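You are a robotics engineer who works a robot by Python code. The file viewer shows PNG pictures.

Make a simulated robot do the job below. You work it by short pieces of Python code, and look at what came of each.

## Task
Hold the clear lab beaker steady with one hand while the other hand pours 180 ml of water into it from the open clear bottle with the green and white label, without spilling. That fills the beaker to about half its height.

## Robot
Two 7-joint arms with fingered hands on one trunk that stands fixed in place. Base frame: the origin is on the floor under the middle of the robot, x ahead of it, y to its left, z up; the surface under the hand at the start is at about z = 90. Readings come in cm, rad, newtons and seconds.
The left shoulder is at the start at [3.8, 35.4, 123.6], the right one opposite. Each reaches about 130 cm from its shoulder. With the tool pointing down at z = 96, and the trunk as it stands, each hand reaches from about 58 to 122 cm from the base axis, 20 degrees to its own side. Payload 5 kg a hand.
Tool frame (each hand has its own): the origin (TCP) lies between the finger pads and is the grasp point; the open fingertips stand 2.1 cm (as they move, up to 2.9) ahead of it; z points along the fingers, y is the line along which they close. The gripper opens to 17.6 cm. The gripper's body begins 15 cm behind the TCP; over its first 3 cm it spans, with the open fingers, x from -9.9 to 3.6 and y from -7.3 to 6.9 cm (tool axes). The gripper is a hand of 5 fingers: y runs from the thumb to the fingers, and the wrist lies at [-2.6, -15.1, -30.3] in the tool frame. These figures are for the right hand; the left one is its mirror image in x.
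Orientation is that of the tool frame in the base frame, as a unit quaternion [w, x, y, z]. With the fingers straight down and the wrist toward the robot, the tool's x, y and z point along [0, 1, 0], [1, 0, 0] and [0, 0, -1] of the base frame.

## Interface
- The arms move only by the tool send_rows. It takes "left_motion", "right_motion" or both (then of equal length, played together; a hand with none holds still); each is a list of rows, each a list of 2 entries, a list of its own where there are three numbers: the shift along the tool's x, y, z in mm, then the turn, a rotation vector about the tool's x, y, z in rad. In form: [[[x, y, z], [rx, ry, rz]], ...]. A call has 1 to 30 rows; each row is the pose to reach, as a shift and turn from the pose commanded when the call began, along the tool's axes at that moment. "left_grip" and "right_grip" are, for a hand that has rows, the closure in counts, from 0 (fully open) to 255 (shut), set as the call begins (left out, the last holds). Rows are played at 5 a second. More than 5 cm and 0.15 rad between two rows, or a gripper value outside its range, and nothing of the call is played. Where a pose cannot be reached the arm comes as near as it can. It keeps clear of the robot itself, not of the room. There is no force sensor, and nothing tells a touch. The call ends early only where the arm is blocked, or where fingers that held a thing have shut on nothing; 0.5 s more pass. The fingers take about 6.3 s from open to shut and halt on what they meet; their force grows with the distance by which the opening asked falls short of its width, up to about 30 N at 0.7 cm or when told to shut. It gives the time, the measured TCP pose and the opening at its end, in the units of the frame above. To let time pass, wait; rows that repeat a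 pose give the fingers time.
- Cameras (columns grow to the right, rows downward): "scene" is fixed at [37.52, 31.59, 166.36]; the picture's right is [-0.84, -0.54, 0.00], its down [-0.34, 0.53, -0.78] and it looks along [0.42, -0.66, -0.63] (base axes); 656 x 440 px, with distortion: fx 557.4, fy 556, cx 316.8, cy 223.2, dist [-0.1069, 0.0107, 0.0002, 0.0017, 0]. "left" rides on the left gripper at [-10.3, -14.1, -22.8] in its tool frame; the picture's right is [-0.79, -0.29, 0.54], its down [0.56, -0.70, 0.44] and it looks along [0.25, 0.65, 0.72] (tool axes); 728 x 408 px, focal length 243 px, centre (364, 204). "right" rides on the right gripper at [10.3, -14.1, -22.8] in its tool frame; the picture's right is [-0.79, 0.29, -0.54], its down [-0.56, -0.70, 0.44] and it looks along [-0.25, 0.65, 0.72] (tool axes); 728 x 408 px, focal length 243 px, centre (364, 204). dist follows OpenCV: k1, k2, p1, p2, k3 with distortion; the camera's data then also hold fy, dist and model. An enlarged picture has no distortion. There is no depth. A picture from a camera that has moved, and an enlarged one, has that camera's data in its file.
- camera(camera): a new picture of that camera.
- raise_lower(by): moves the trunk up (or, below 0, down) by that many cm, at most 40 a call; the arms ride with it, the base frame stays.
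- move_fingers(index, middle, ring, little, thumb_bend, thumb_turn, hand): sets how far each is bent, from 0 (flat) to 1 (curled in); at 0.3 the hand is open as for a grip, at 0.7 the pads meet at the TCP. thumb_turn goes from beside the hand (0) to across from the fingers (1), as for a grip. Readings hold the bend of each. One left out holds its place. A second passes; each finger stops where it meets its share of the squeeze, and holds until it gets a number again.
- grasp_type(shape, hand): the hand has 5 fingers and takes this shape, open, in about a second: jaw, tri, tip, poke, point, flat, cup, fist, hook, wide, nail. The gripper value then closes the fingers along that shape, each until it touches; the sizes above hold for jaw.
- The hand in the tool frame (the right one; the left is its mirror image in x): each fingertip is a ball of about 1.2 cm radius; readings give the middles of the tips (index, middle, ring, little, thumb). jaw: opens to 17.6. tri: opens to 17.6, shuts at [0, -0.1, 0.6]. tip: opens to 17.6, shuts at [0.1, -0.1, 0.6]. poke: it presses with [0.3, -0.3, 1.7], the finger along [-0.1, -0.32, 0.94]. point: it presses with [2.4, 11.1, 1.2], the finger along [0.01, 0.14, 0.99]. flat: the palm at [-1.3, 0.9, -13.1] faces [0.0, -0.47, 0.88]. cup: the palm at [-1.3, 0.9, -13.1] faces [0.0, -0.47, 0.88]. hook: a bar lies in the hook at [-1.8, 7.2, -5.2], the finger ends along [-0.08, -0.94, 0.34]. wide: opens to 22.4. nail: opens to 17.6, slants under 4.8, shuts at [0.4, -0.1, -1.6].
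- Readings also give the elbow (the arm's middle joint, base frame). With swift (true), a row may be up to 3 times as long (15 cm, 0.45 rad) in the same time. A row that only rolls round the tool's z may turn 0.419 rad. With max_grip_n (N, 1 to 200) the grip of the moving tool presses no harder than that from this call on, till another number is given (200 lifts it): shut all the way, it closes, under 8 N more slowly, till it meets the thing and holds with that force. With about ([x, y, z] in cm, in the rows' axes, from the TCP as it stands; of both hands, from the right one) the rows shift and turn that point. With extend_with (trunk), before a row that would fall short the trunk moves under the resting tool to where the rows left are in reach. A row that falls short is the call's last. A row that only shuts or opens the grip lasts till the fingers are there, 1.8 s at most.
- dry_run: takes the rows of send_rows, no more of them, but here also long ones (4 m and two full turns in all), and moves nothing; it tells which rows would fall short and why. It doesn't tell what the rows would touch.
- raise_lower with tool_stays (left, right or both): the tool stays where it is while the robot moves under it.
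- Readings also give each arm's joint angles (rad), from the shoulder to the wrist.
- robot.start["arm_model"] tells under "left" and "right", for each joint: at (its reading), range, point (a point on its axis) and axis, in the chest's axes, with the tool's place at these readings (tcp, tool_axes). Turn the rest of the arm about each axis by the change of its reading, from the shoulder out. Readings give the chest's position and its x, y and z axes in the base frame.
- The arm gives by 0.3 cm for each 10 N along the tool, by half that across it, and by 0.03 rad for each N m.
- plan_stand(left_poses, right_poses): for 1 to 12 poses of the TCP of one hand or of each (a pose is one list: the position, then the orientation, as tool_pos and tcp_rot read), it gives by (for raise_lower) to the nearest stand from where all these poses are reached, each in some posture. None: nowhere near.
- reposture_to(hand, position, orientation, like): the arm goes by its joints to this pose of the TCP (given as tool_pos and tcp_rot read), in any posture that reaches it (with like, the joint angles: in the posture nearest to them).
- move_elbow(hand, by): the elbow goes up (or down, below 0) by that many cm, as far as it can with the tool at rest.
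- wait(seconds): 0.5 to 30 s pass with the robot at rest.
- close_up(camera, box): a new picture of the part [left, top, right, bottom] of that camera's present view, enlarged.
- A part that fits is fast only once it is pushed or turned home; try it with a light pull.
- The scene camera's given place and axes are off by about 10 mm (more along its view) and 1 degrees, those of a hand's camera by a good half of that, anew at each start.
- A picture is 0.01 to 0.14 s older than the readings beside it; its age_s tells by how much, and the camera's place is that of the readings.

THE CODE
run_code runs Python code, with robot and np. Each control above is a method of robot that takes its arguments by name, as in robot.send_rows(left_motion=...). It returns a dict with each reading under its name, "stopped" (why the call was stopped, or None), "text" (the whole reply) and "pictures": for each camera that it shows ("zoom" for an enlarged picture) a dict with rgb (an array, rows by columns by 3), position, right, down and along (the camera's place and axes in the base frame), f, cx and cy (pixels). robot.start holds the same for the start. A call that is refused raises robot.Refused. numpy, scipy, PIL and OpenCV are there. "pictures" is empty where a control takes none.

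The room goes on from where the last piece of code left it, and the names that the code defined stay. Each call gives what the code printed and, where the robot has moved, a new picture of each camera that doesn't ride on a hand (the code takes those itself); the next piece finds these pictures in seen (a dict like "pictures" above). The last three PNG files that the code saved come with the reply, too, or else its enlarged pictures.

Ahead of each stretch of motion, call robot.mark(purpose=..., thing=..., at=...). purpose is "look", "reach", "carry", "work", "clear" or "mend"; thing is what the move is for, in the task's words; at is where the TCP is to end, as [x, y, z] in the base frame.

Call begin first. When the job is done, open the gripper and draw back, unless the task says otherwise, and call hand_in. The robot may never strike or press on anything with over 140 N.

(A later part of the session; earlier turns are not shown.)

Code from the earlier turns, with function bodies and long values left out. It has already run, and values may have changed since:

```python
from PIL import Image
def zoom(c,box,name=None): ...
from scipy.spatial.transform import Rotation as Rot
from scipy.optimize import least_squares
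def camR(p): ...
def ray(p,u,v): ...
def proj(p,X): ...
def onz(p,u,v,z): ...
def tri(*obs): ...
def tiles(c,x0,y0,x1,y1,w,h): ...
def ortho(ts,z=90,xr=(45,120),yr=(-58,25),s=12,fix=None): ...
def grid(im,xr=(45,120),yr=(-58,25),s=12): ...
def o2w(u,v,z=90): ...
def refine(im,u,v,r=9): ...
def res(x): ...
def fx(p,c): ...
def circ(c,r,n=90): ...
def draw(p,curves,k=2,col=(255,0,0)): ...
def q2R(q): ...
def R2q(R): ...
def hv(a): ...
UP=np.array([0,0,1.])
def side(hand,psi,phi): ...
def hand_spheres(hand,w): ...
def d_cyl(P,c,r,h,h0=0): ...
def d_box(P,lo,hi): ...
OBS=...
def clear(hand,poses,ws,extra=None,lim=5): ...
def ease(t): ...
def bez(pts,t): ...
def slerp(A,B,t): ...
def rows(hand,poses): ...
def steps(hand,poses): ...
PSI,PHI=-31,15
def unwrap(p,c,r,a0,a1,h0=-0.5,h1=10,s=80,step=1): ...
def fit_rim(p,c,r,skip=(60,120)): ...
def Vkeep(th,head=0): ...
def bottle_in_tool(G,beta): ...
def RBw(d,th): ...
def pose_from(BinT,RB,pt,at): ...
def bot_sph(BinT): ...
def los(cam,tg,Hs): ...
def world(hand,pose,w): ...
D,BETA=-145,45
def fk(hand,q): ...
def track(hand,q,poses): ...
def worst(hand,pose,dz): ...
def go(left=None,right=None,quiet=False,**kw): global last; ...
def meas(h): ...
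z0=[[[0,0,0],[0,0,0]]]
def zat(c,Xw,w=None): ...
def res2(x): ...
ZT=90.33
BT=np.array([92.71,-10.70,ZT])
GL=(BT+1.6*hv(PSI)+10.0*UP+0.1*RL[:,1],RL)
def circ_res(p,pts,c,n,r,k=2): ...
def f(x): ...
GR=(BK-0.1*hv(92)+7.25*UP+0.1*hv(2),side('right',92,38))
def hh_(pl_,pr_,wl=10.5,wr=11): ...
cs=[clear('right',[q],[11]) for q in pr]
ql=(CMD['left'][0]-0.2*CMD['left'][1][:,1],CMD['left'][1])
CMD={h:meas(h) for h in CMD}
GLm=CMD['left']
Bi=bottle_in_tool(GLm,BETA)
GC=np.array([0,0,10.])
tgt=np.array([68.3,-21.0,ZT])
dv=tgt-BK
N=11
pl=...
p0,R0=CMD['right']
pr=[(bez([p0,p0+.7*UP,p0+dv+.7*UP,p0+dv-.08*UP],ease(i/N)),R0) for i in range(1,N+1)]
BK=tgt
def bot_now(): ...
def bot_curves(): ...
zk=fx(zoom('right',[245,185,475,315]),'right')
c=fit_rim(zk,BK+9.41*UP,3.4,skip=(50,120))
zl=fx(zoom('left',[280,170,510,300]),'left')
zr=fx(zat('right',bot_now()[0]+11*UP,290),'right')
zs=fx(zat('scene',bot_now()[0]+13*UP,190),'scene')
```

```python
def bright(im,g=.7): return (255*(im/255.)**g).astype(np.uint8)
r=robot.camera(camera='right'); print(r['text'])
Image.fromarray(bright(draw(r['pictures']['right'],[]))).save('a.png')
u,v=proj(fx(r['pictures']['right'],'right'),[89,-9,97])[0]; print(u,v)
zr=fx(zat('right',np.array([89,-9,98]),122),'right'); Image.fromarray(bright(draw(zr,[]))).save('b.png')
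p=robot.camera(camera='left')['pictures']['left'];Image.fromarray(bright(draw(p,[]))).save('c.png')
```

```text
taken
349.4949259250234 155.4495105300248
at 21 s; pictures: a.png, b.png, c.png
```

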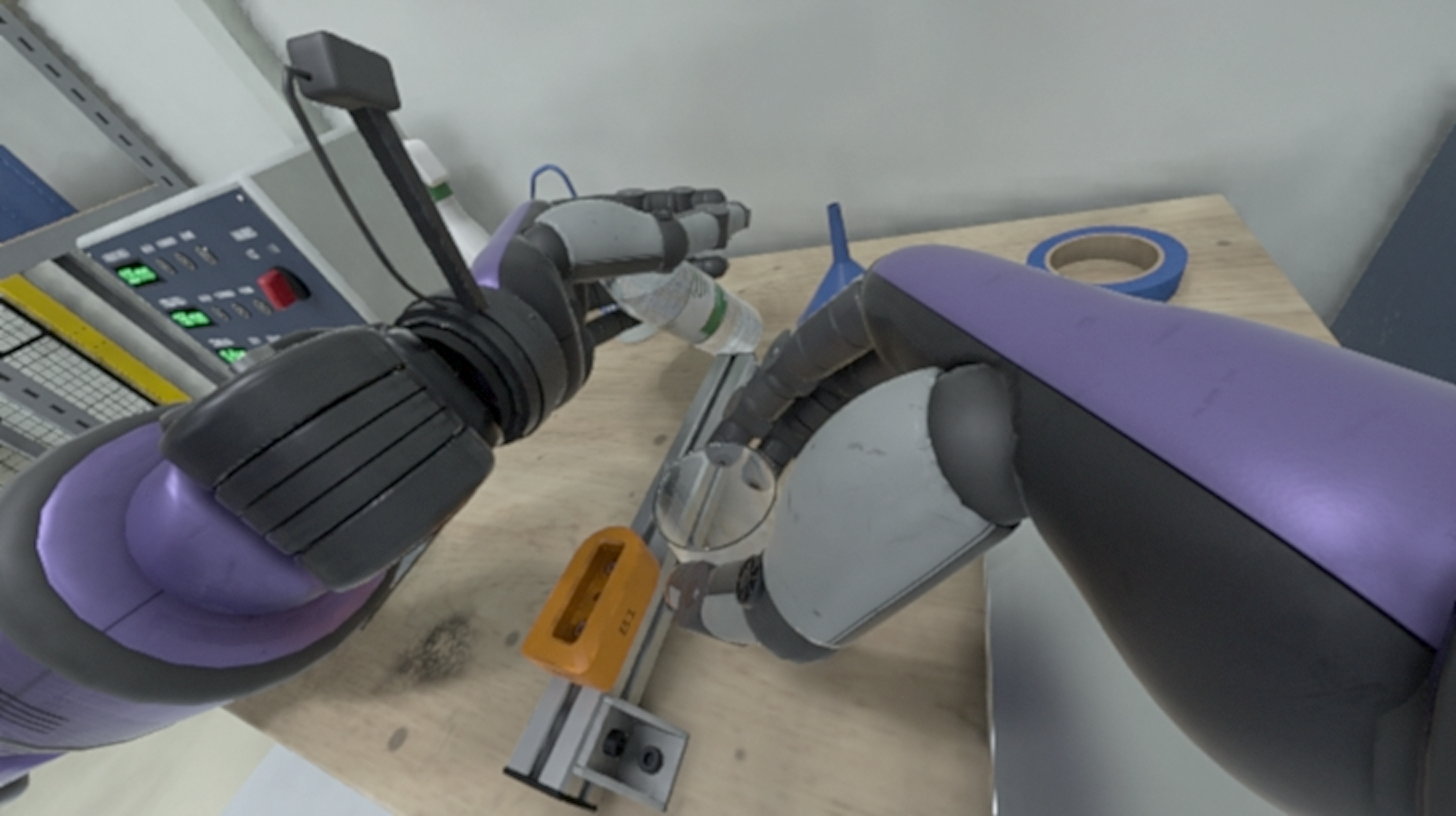

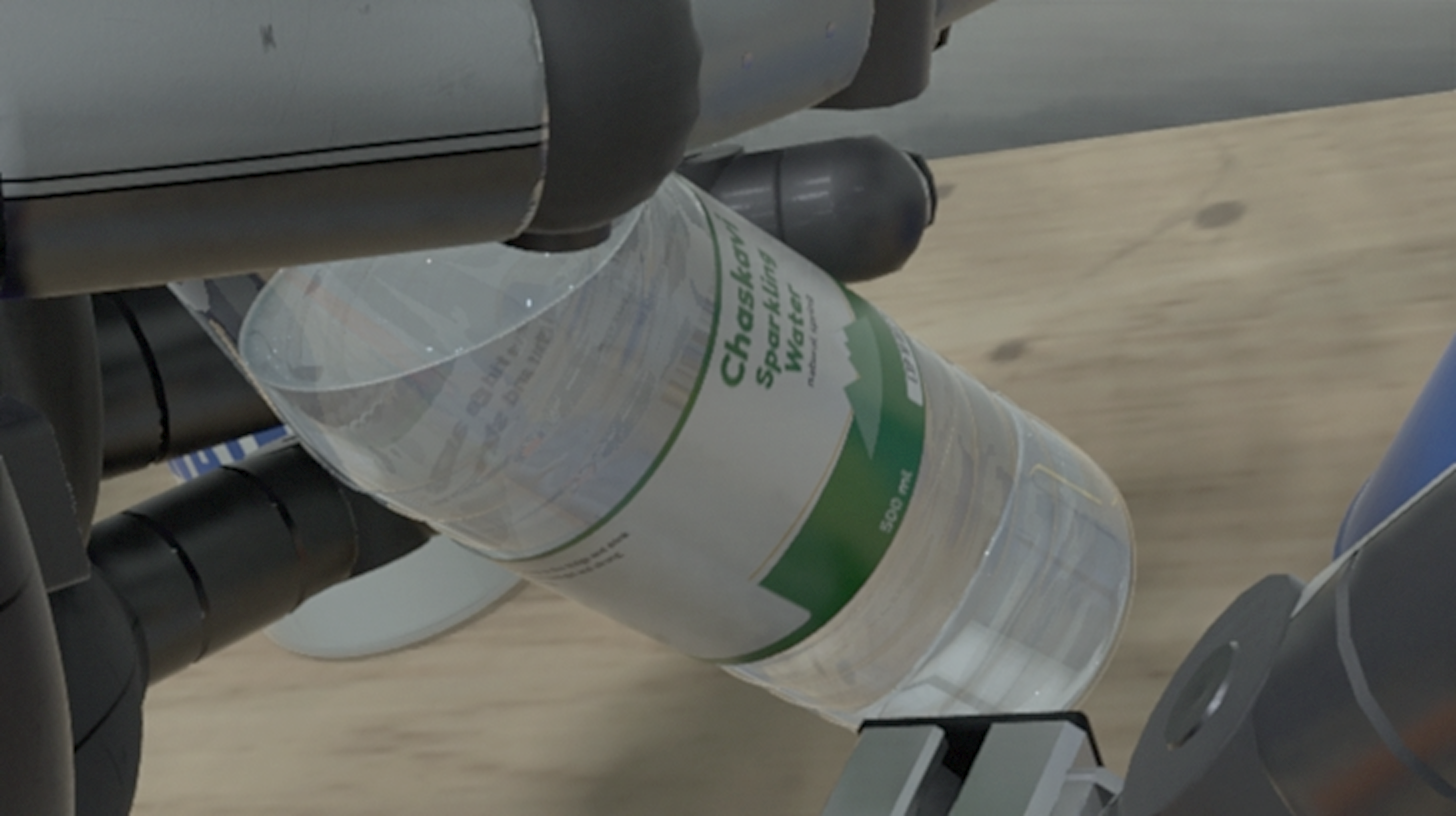

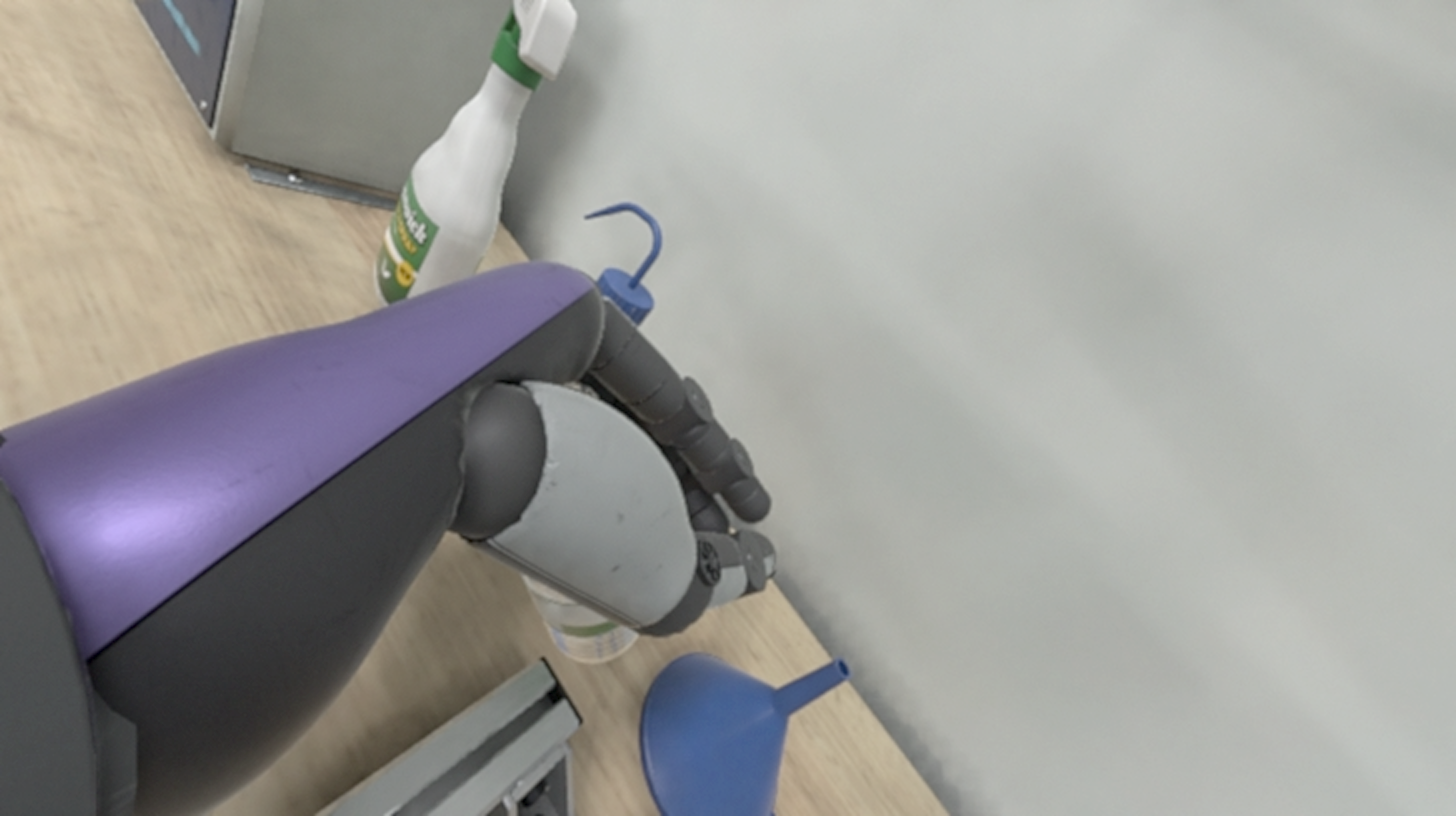

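```python
zs=fx(zoom('scene',[140,250,250,324]),'scene'); Image.fromarray(bright(draw(zs,[]))).save('a.png')
zl=fx(zoom('left',[240,160,362,228]),'left'); Image.fromarray(bright(draw(zl,[]))).save('b.png')
zl2=fx(zoom('left',[235,275,357,343]),'left'); Image.fromarray(bright(draw(zl2,[]))).save('c.png')
```

```text
at 21 s; pictures: a.png, b.png, c.png
```

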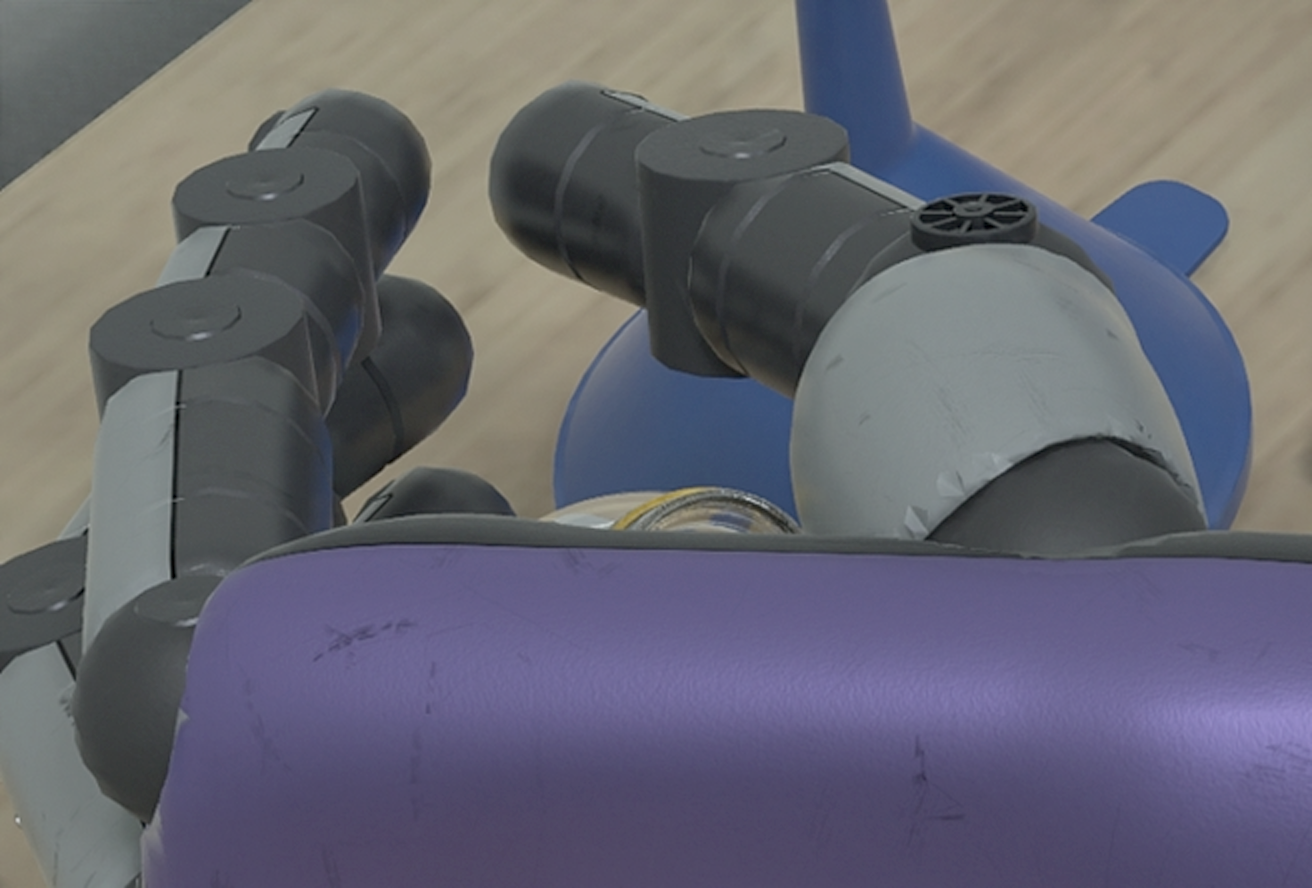

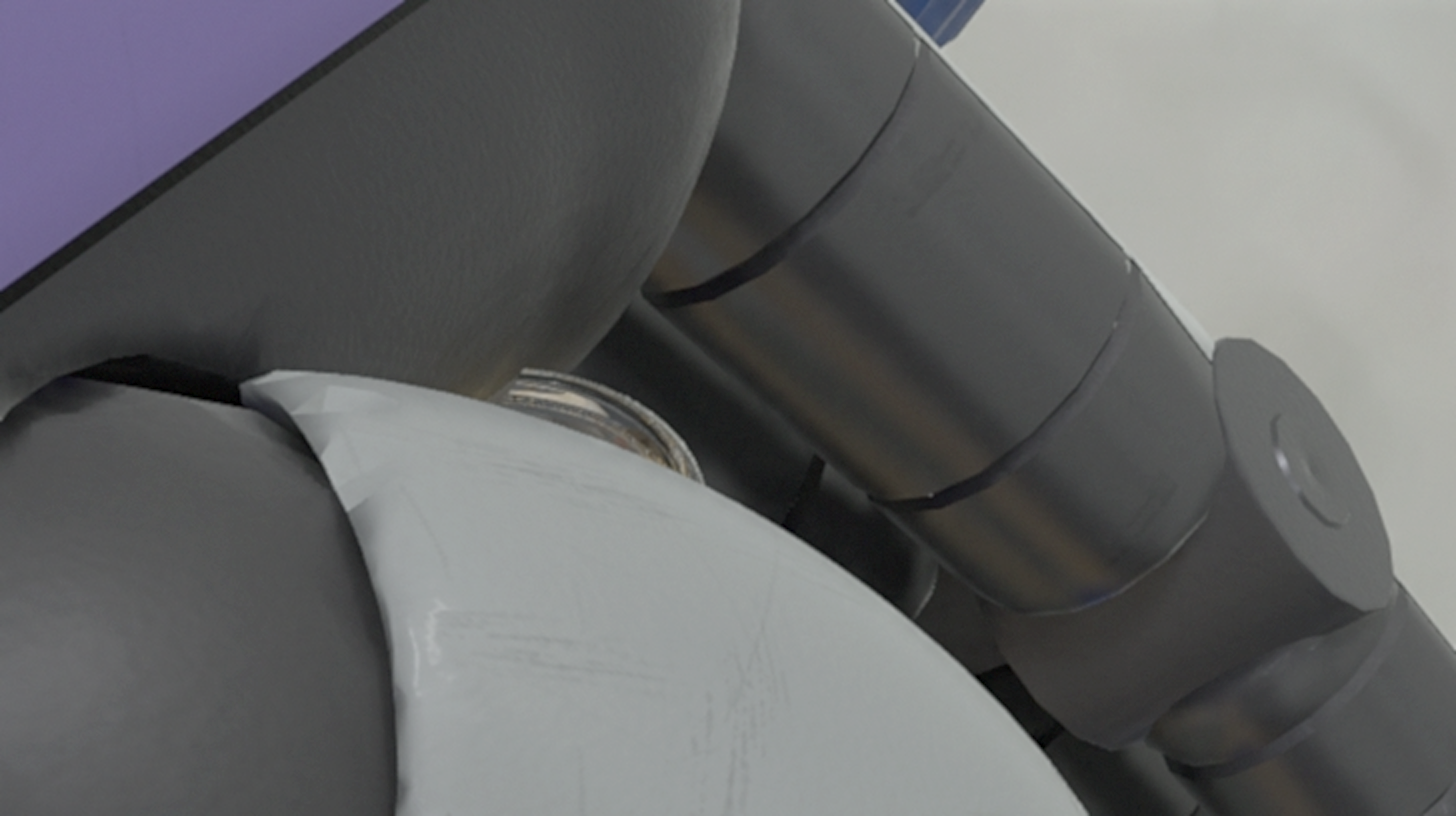

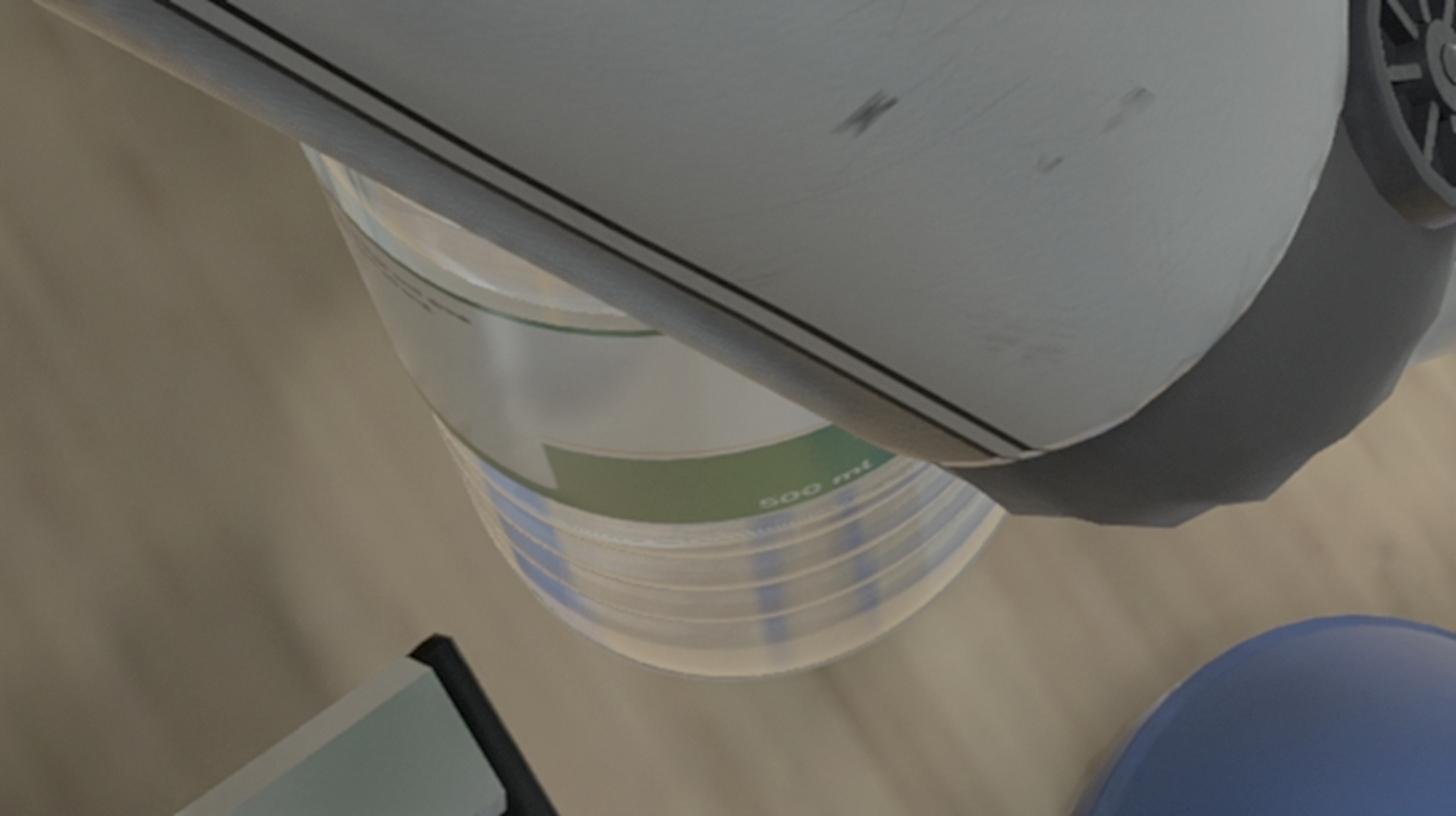

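```python
def axR(th,az):
    return RBw(az,th)
def px_res(p,pts,B,R,h,r_,k=2):
    uv=(proj(p,circ(h*UP,r_,720)@R.T+B)+.5)*k-.5; o=[]
    for q in pts:
        i=np.linalg.norm(uv[:-1]-q,axis=1).argmin(); t=uv[i+1]-uv[i]; t/=np.linalg.norm(t); d=np.array(q)-uv[i]; o.append(t[0]*d[1]-t[1]*d[0])
    return o
HT,HB=10.85,6.15
data=[(zr,[(698,195),(714,250),(712,320),(693,390),(658,455),(610,510),(550,550)],HT,3.25),
(zr,[(855,293),(895,330),(920,380),(923,440),(905,510),(870,575),(820,628),(770,656)],HB,3.25),
(zl2,[(350,220),(420,275),(500,312),(580,329),(655,330)],HT,3.25),(zl2,[(450,430),(520,483),(600,515),(680,524),(760,514),(880,465)],HB,3.25),
(zs,[(635,525),(670,500),(715,492),(760,503),(795,530)],21.05,1.2),(zl,[(530,372),(590,384),(650,415),(698,470)],21.05,1.2)]
def fit_bot(data,x0):
    s=least_squares(lambda x:sum([px_res(p,pts,x[:3],axR(x[3],x[4]),h,r_) for p,pts,h,r_ in data],[]),x0,diff_step=None,x_scale=[1,1,1,3,5])
    return s
s_=fit_bot(data,[92.5,-10.7,92,35,155]); print(s_.x,s_.fun.round(0))
Bp=s_.x[:3];BR=axR(*s_.x[3:]); pL,RLm=meas('left')
for h in (0,3,6,9,12,15,18,21): w=Bp+BR[:,2]*h; print(h,w,RLm.T@(w-pL))
print('lowest',min((circ(h*UP,r_)@BR.T+Bp)[:,2].min() for h,r_ in [(0,2.7),(.5,3.15),(1.2,3.25)]))
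cv=[circ(h*UP,r_,60)@BR.T+Bp for h,r_ in [(0,2.7),(.5,3.15),(HB,3.25),(HT,3.25),(13.3,3.15),(16,2.2),(21.05,1.2)]]
Image.fromarray(bright(draw(zr,cv))).save('a.png');Image.fromarray(bright(draw(zs,cv))).save('b.png');Image.fromarray(bright(draw(zl2,cv))).save('c.png')
print(robot.dry_run(left_motion=z0,right_motion=z0)['text']); print(pL,RLm)
```

```text
[ 92.035 -10.469  91.754  33.541 155.213] [ 1. -2. -2. -1. -0.  0.  2.  4.  1.  6.  8.  8.  9.  8.  6.  5. -1. -4. -7. -9.  2.  1.  1.  1. -1. -3.  1.  3.  4.  6.  8.  7.  3. -3. -8.]
0 [ 92.035 -10.469  91.754] [12.25   0.495  1.646]
3 [90.53  -9.774 94.254] [10.271  0.268 -0.598]
6 [89.026 -9.079 96.755] [ 8.292  0.042 -2.842]
9 [87.521 -8.384 99.255] [ 6.314 -0.184 -5.085]
12 [ 86.016  -7.689 101.756] [ 4.335 -0.41  -7.329]
15 [ 84.511  -6.994 104.256] [ 2.356 -0.636 -9.572]
18 [ 83.006  -6.299 106.757] [  0.378  -0.862 -11.816]
21 [ 81.501  -5.604 109.257] [ -1.601  -1.088 -14.059]
lowest 90.2620732282196
every row is in reach
left fingertips at the last pose, as now bent (base frame): [[94.3, -11.5, 104.9], [93.7, -10.9, 102.1], [92.6, -10.5, 99.4], [91.7, -6.4, 97.4], [92.4, -13.7, 104.0]]
right fingertips at the last pose, as now bent (base frame): [[70.6, -18.7, 98.5], [70.8, -20.6, 96.2], [70.2, -22.9, 94.3], [70.7, -26.2, 93.5], [61.9, -19.9, 97.8]]
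[ 93.22 -11.65 104.01] [[-0.228  0.527  0.819]
 [ 0.131  0.85  -0.511]
 [-0.965 -0.009 -0.263]]
at 21 s; pictures: scene, a.png, b.png, c.png
```

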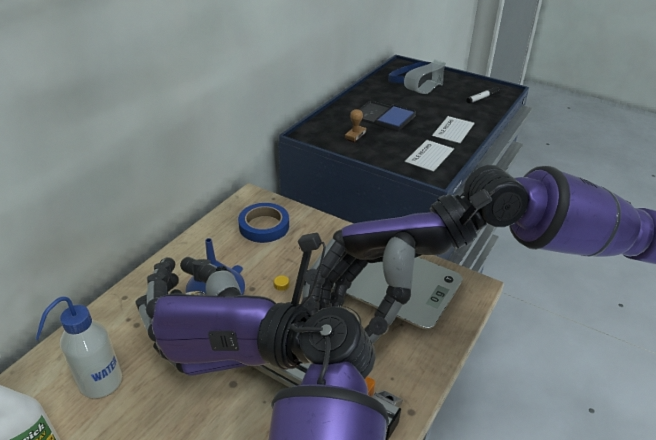

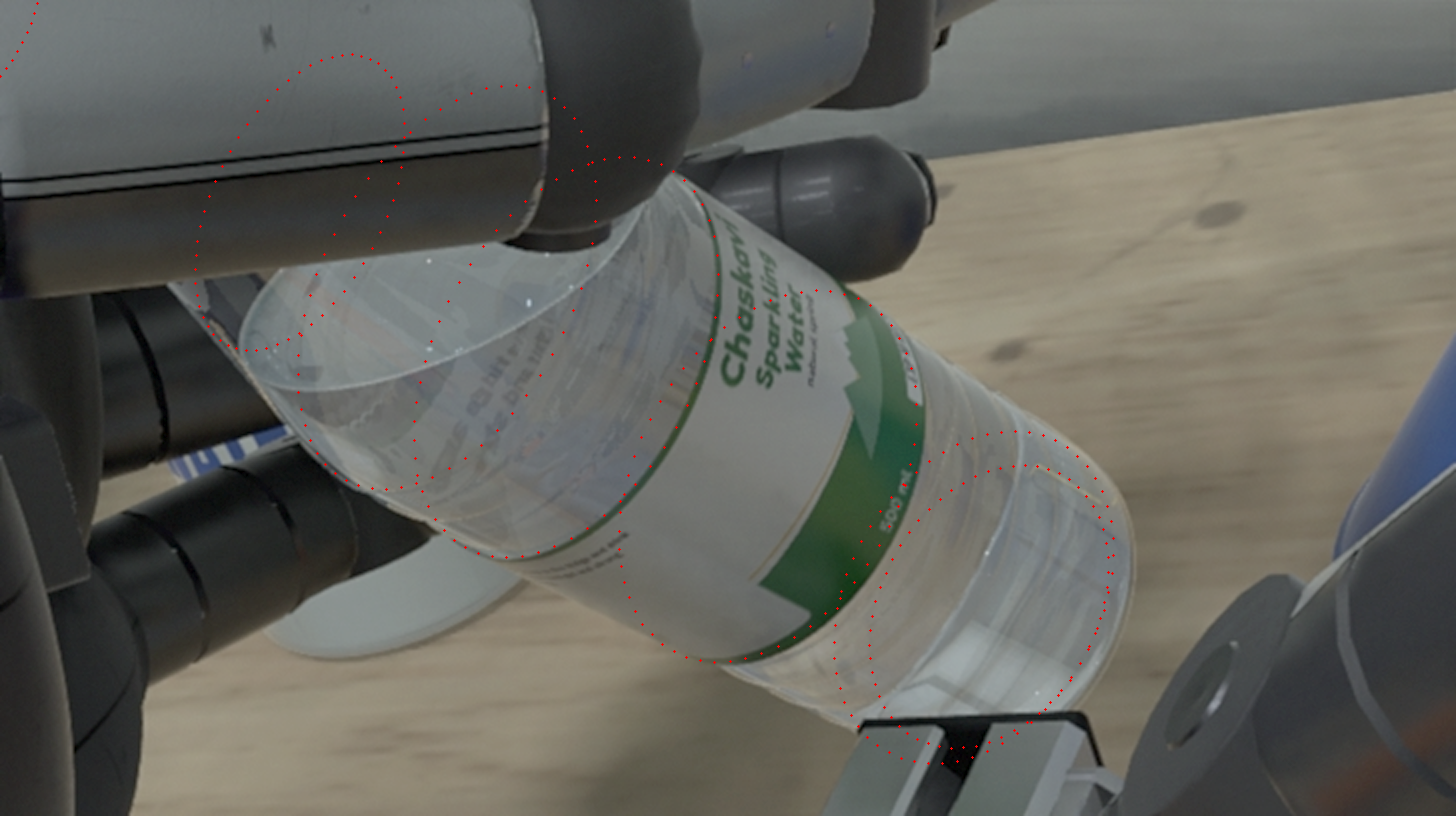

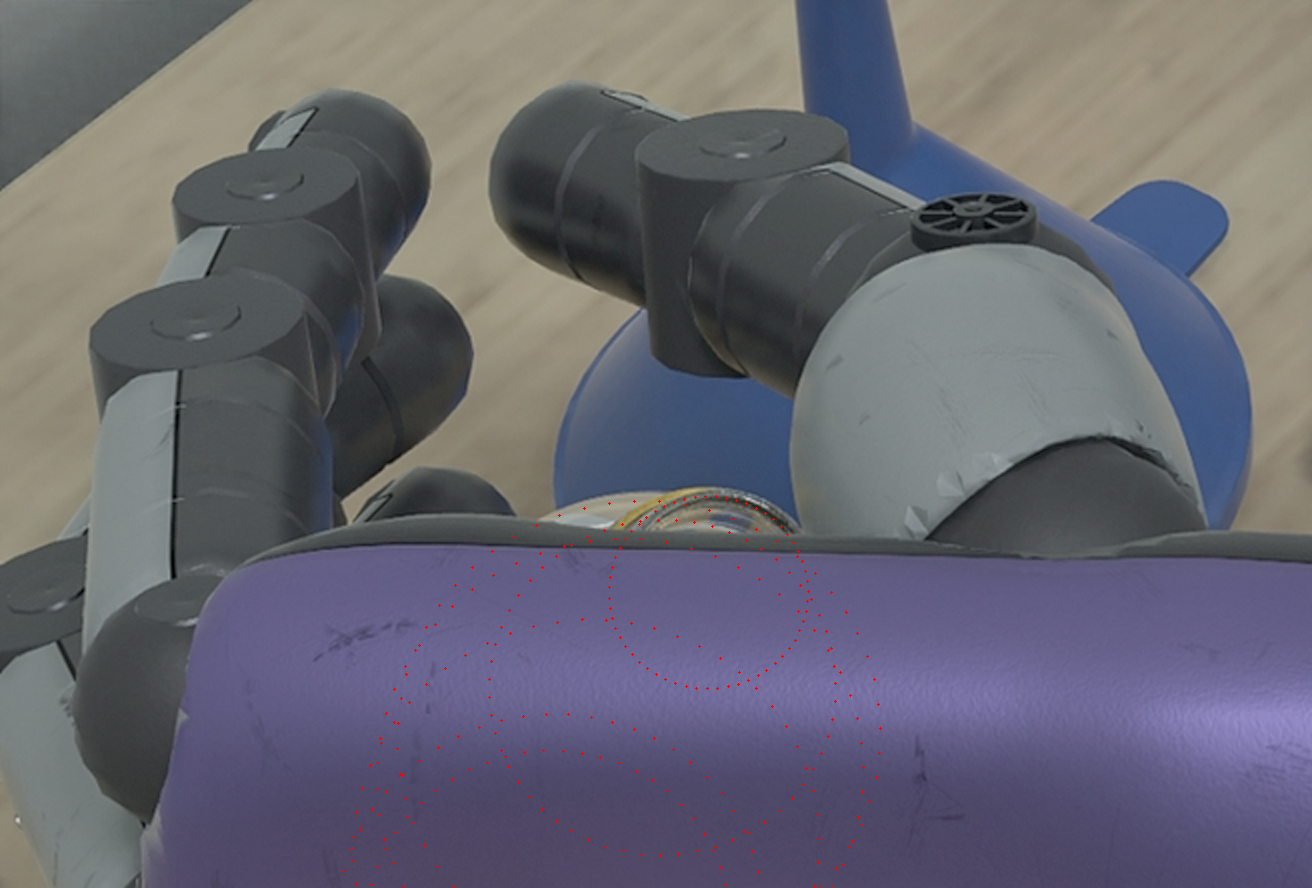

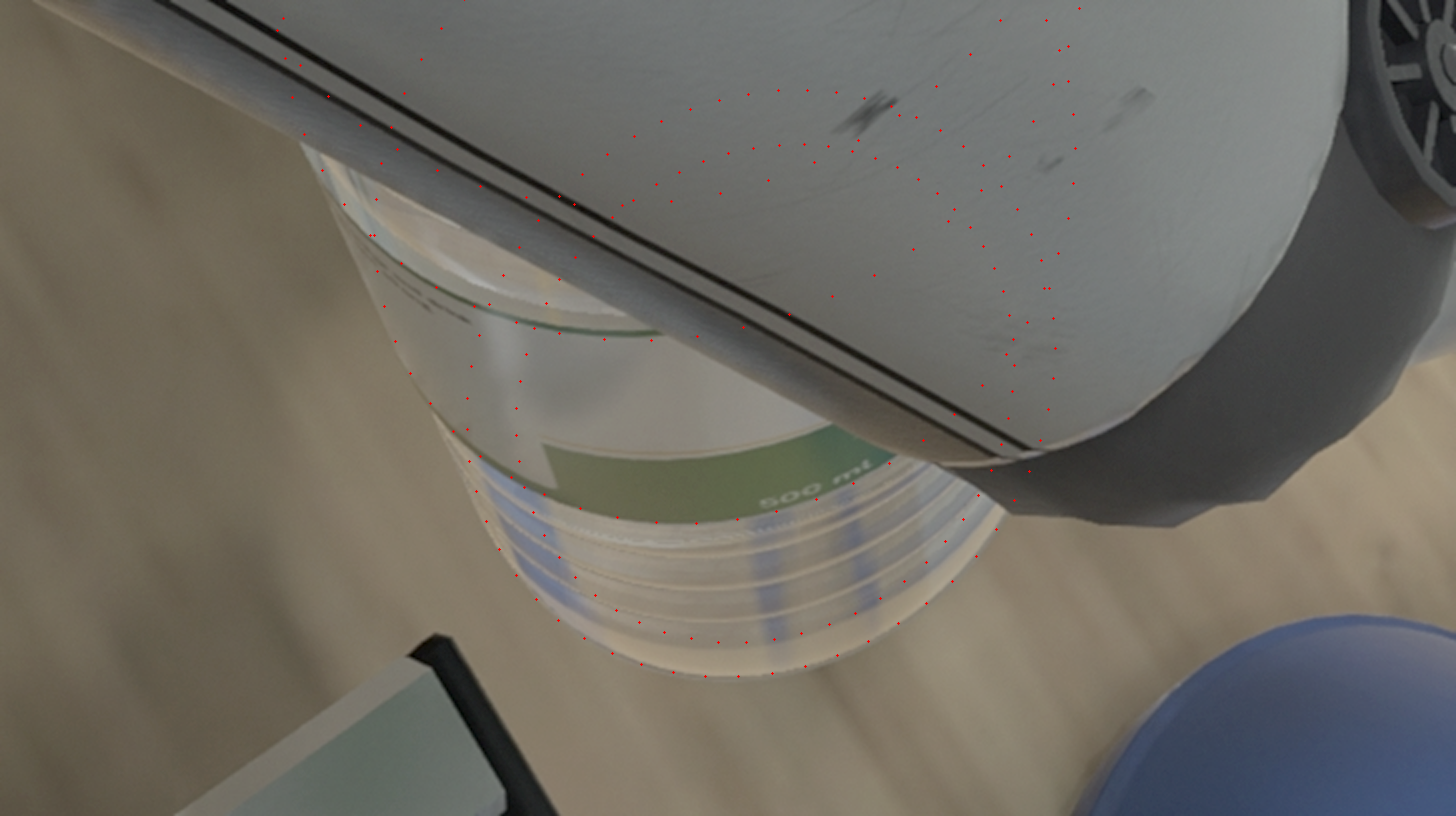

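```python
CMD={h:meas(h) for h in CMD}
PIV=Bp+BR@[2.9,0,0.1]; AX=-BR[:,1]; L0=CMD['left']
def rig(a):
    Q=Rot.from_rotvec(AX*np.radians(a)).as_matrix(); return PIV+Q@(L0[0]-PIV),Q@L0[1]
Q=Rot.from_rotvec(AX*np.radians(33.5)).as_matrix(); print(PIV,Q@BR[:,2],PIV+Q@(Bp-PIV))
allp=[rig(a) for a in np.linspace(2,33,12)]
cl=clear('left',allp,[1]*12); print(cl,clear('left',allp[-1:],[10.5]))
d=robot.dry_run(left_motion=rows('left',allp))['text']; print(d)
N=12
pl=[rig(17*ease(i/N)) for i in range(1,N+1)]
p0,R0=CMD['right']; p1=np.array([68.37,-20.9,97.58])
pr=[(bez([p0,p1+.55*UP,p1],ease(i/8)),R0) for i in range(1,N+1)]
if d.startswith('every') and (Q@BR[:,2])[2]>.999 and all(v[0]>1 for v in cl.values()):
    robot.mark(purpose='mend',thing='open clear bottle',at=rig(33)[0].tolist())
    go(pl,pr)
    Q=Rot.from_rotvec(AX*np.radians(17)).as_matrix()
    cv=[(circ(h*UP,r_,60)@BR.T+Bp-PIV)@Q.T+PIV for h,r_ in [(.5,3.15),(HB,3.25),(HT,3.25),(21.05,1.2)]]
    zr=fx(zat('right',np.array([91,-9,100]),200),'right'); Image.fromarray(bright(draw(zr,cv))).save('a.png')
    zs=fx(zat('scene',np.array([90,-9,103]),190),'scene'); Image.fromarray(bright(draw(zs,cv))).save('b.png')
    zl=fx(zoom('left',[150,170,460,345]),'left'); Image.fromarray(bright(draw(zl,cv))).save('c.png')
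```

```text
[89.791 -9.432 90.235] [-0.001  0.     1.   ] [ 92.424 -10.648  90.137]
{'wash': (3.4, 2), 'funnel': (2.6, 11), 'table': (4.1, 11)} {'table': (4.0, 0), 'wash': (3.2, 0), 'funnel': (-0.2, 0)}
every row is in reach
left fingertips at the last pose, as now bent (base frame): [[100.8, -14.5, 99.8], [98.9, -13.3, 97.9], [96.6, -12.3, 96.3], [95.1, -8.0, 95.9], [98.5, -16.5, 99.5]]
time: 23.8
left_tool_pos: [96.69, -13.1, 102.3]
left_tcp_rot: [0.46, 0.226, 0.846, -0.149]
left_gripper_width: 0.0
left_shape: jaw
left_bend: [0.71, 0.72, 0.71, 0.65, 0.68, 1.0]
left_fingertips: [[-0.97, 0.42, 0.65], [1.91, 0.08, 0.48], [4.78, 0.5, 0.11], [7.42, 2.8, -2.02], [-0.05, -1.54, 0.46]]
left_joint angles: [1.093, -0.021, -1.271, 1.349, -0.093, -1.497, 2.608]
left_elbow: [46.82, 30.76, 112.4]
right_tool_pos: [68.25, -20.91, 97.65]
right_tcp_rot: [-0.318, 0.626, 0.645, 0.302]
right_gripper_width: 5.89
right_shape: jaw
right_bend: [0.57, 0.57, 0.6, 0.6, 0.55, 1.0]
right_fingertips: [[1.02, 4.06, 0.71], [-1.81, 4.11, 0.75], [-4.82, 3.41, 0.02], [-7.54, 3.91, -2.12], [0.08, -4.68, 0.55]]
right_joint angles: [0.288, 0.813, -0.354, 2.079, 1.145, -0.86, 0.867]
right_elbow: [15.19, -71.09, 102.66]
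left joints allow a turn about the tool's z of: [3.142, -1.222]
right joints allow a turn about the tool's z of: [2.269, -3.491]
trunk travel left (down, up): [-51.5, 28.6]
chest position: [2.61, 0.04, 135.62]
chest axes: [[0.9992, 0.0, -0.04], [0.0, 1.0, 0.0], [0.04, 0.0, 0.9992]]
left t 23.8 err [-0.026  0.164  0.074] [0.085 0.077 0.032]
right t 23.8 err [-0.12 -0.01  0.07] [ 0.07   0.145 -0.111]
at 24 s; pictures: scene, a.png, b.png, c.png
```

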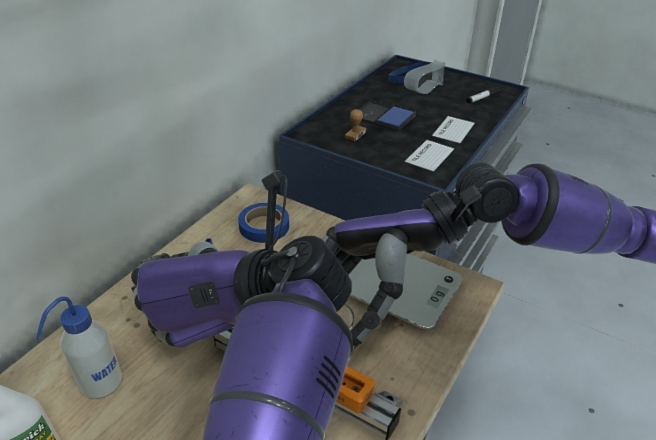

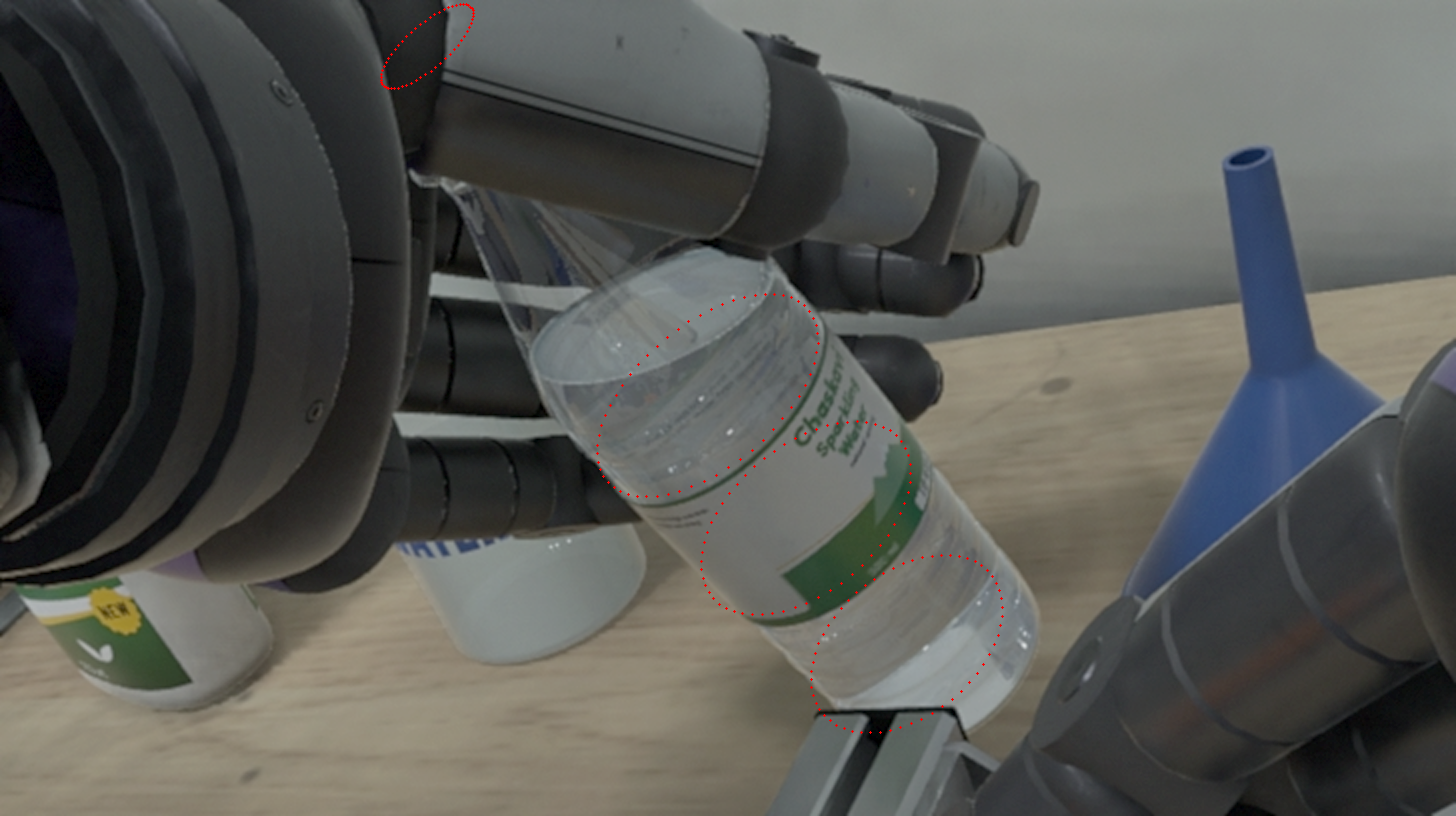

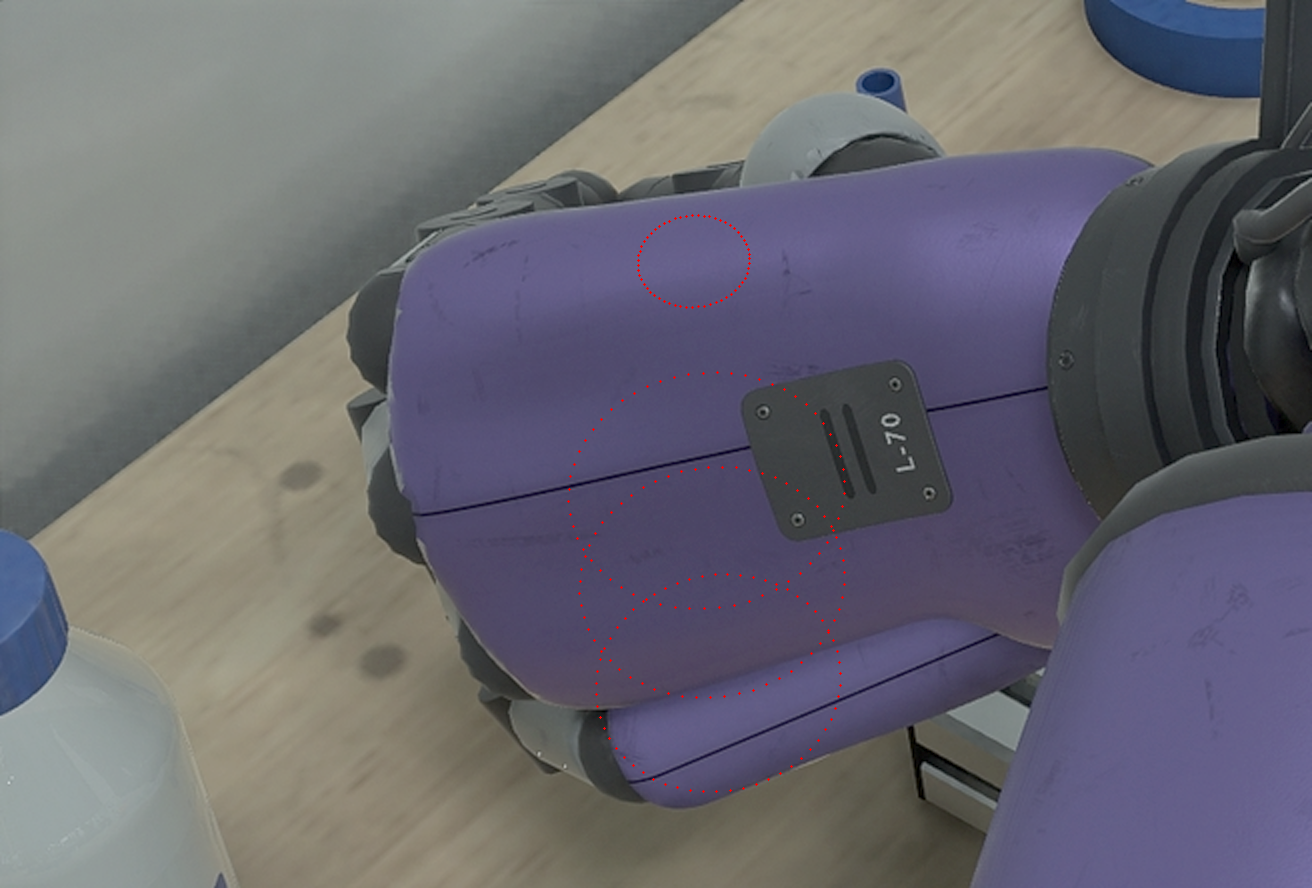

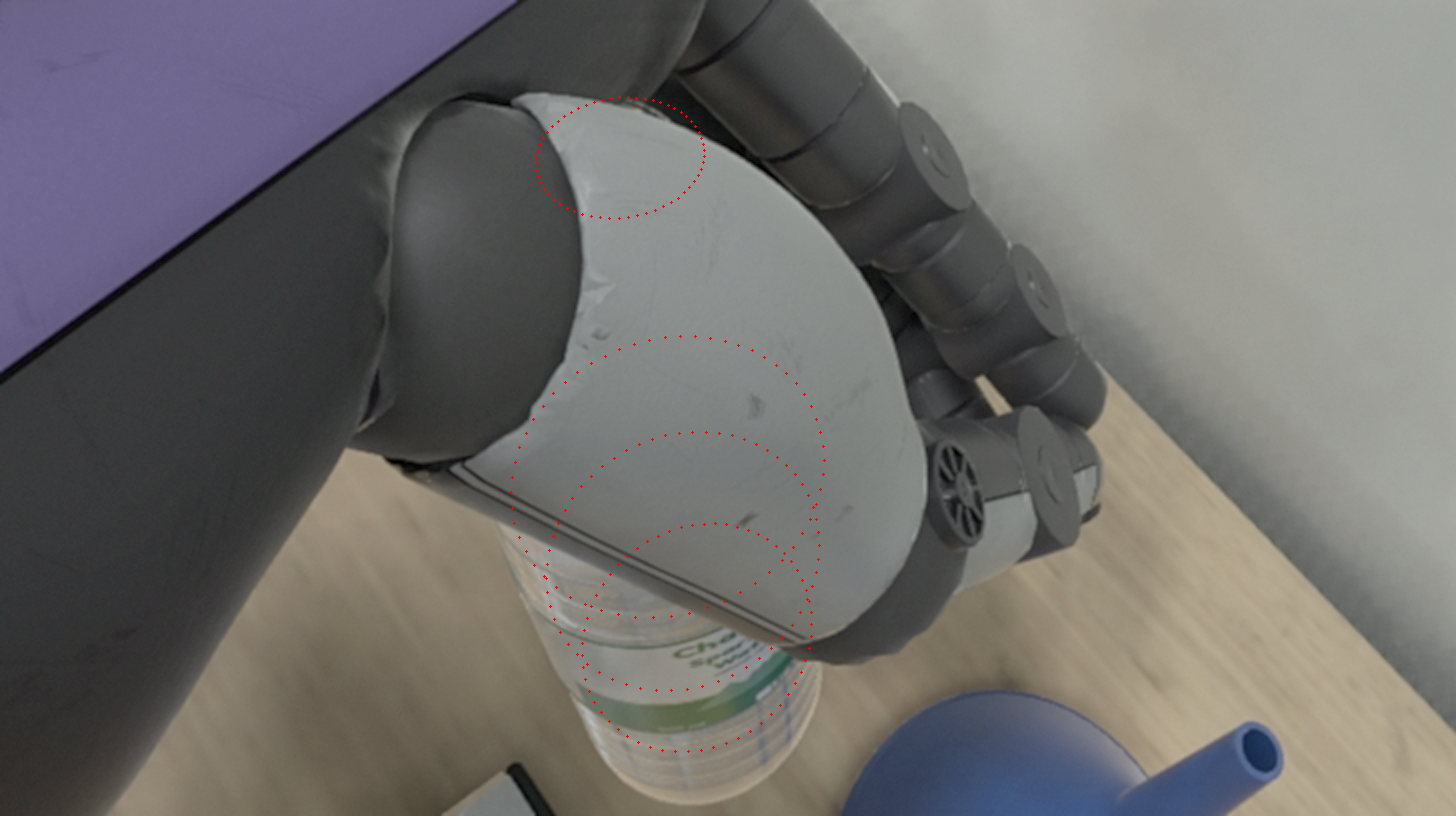

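```python
data=[(zr,[(828,335),(819,385),(789,430),(745,470),(700,494),(650,504)],HT,3.25),
(zr,[(925,480),(917,525),(885,572),(840,608),(800,623),(760,624)],HB,3.25),
(zl,[(545,615),(590,640),(640,647),(690,640),(725,625)],HT,3.25),(zl,[(580,698),(620,725),(670,733),(720,720),(770,690)],HB,3.25),
(zl,[(650,108)],21.05,1.2),(zl,[(605,760),(650,795),(700,803),(760,785),(805,735)],.5,3.15)]
s_=fit_bot(data,[92,-11.7,91,17,150]); print(s_.x,s_.fun.round(0))
Bp=s_.x[:3];BR=axR(*s_.x[3:]); pL,RLm=meas('left')
for h in (0,3,6,9,12,15,18,21): w=Bp+BR[:,2]*h; print(h,w,RLm.T@(w-pL))
print('lowest',min((circ(h*UP,r_)@BR.T+Bp)[:,2].min() for h,r_ in [(0,2.7),(.5,3.15),(1.2,3.25)]))
for t in last['left_fingertips']:
    w=BR.T@(RLm@t+pL-Bp); print(np.hypot(*w[:2]).round(2),w[2].round(1))
cv=[circ(h*UP,r_,60)@BR.T+Bp for h,r_ in [(.5,3.15),(HB,3.25),(HT,3.25),(13.3,3.15),(19.2,1.6),(21.05,1.2)]]
zr=fx(zat('right',np.array([91,-9,100]),200),'right'); Image.fromarray(bright(draw(zr,cv))).save('a.png')
```

```text
[ 91.752 -11.849  90.887  17.648 141.471] [ 1.  3.  2.  1. -2. -4. -6.  0.  2.  3.  0. -1.  2.  1.  0. -1. -2. -0.  1.  1. -2. -2.  1. -1. -2. -0.  3.  1.]
0 [ 91.752 -11.849  90.887] [12.298 -0.992  1.995]
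3 [ 91.04  -11.282  93.746] [10.358 -1.004 -0.294]
6 [ 90.329 -10.716  96.605] [ 8.419 -1.016 -2.583]
9 [ 89.617 -10.149  99.464] [ 6.48  -1.028 -4.871]
12 [ 88.906  -9.583 102.323] [ 4.54 -1.04 -7.16]
15 [ 88.194  -9.016 105.182] [ 2.601 -1.052 -9.449]
18 [ 87.483  -8.45  108.04 ] [  0.662  -1.064 -11.738]
21 [ 86.771  -7.883 110.899] [ -1.278  -1.076 -14.027]
lowest 90.06888753087497
9.37 9.6
7.03 7.9
4.76 6.3
3.98 6.2
8.44 9.2
at 24 s; pictures: a.png
```

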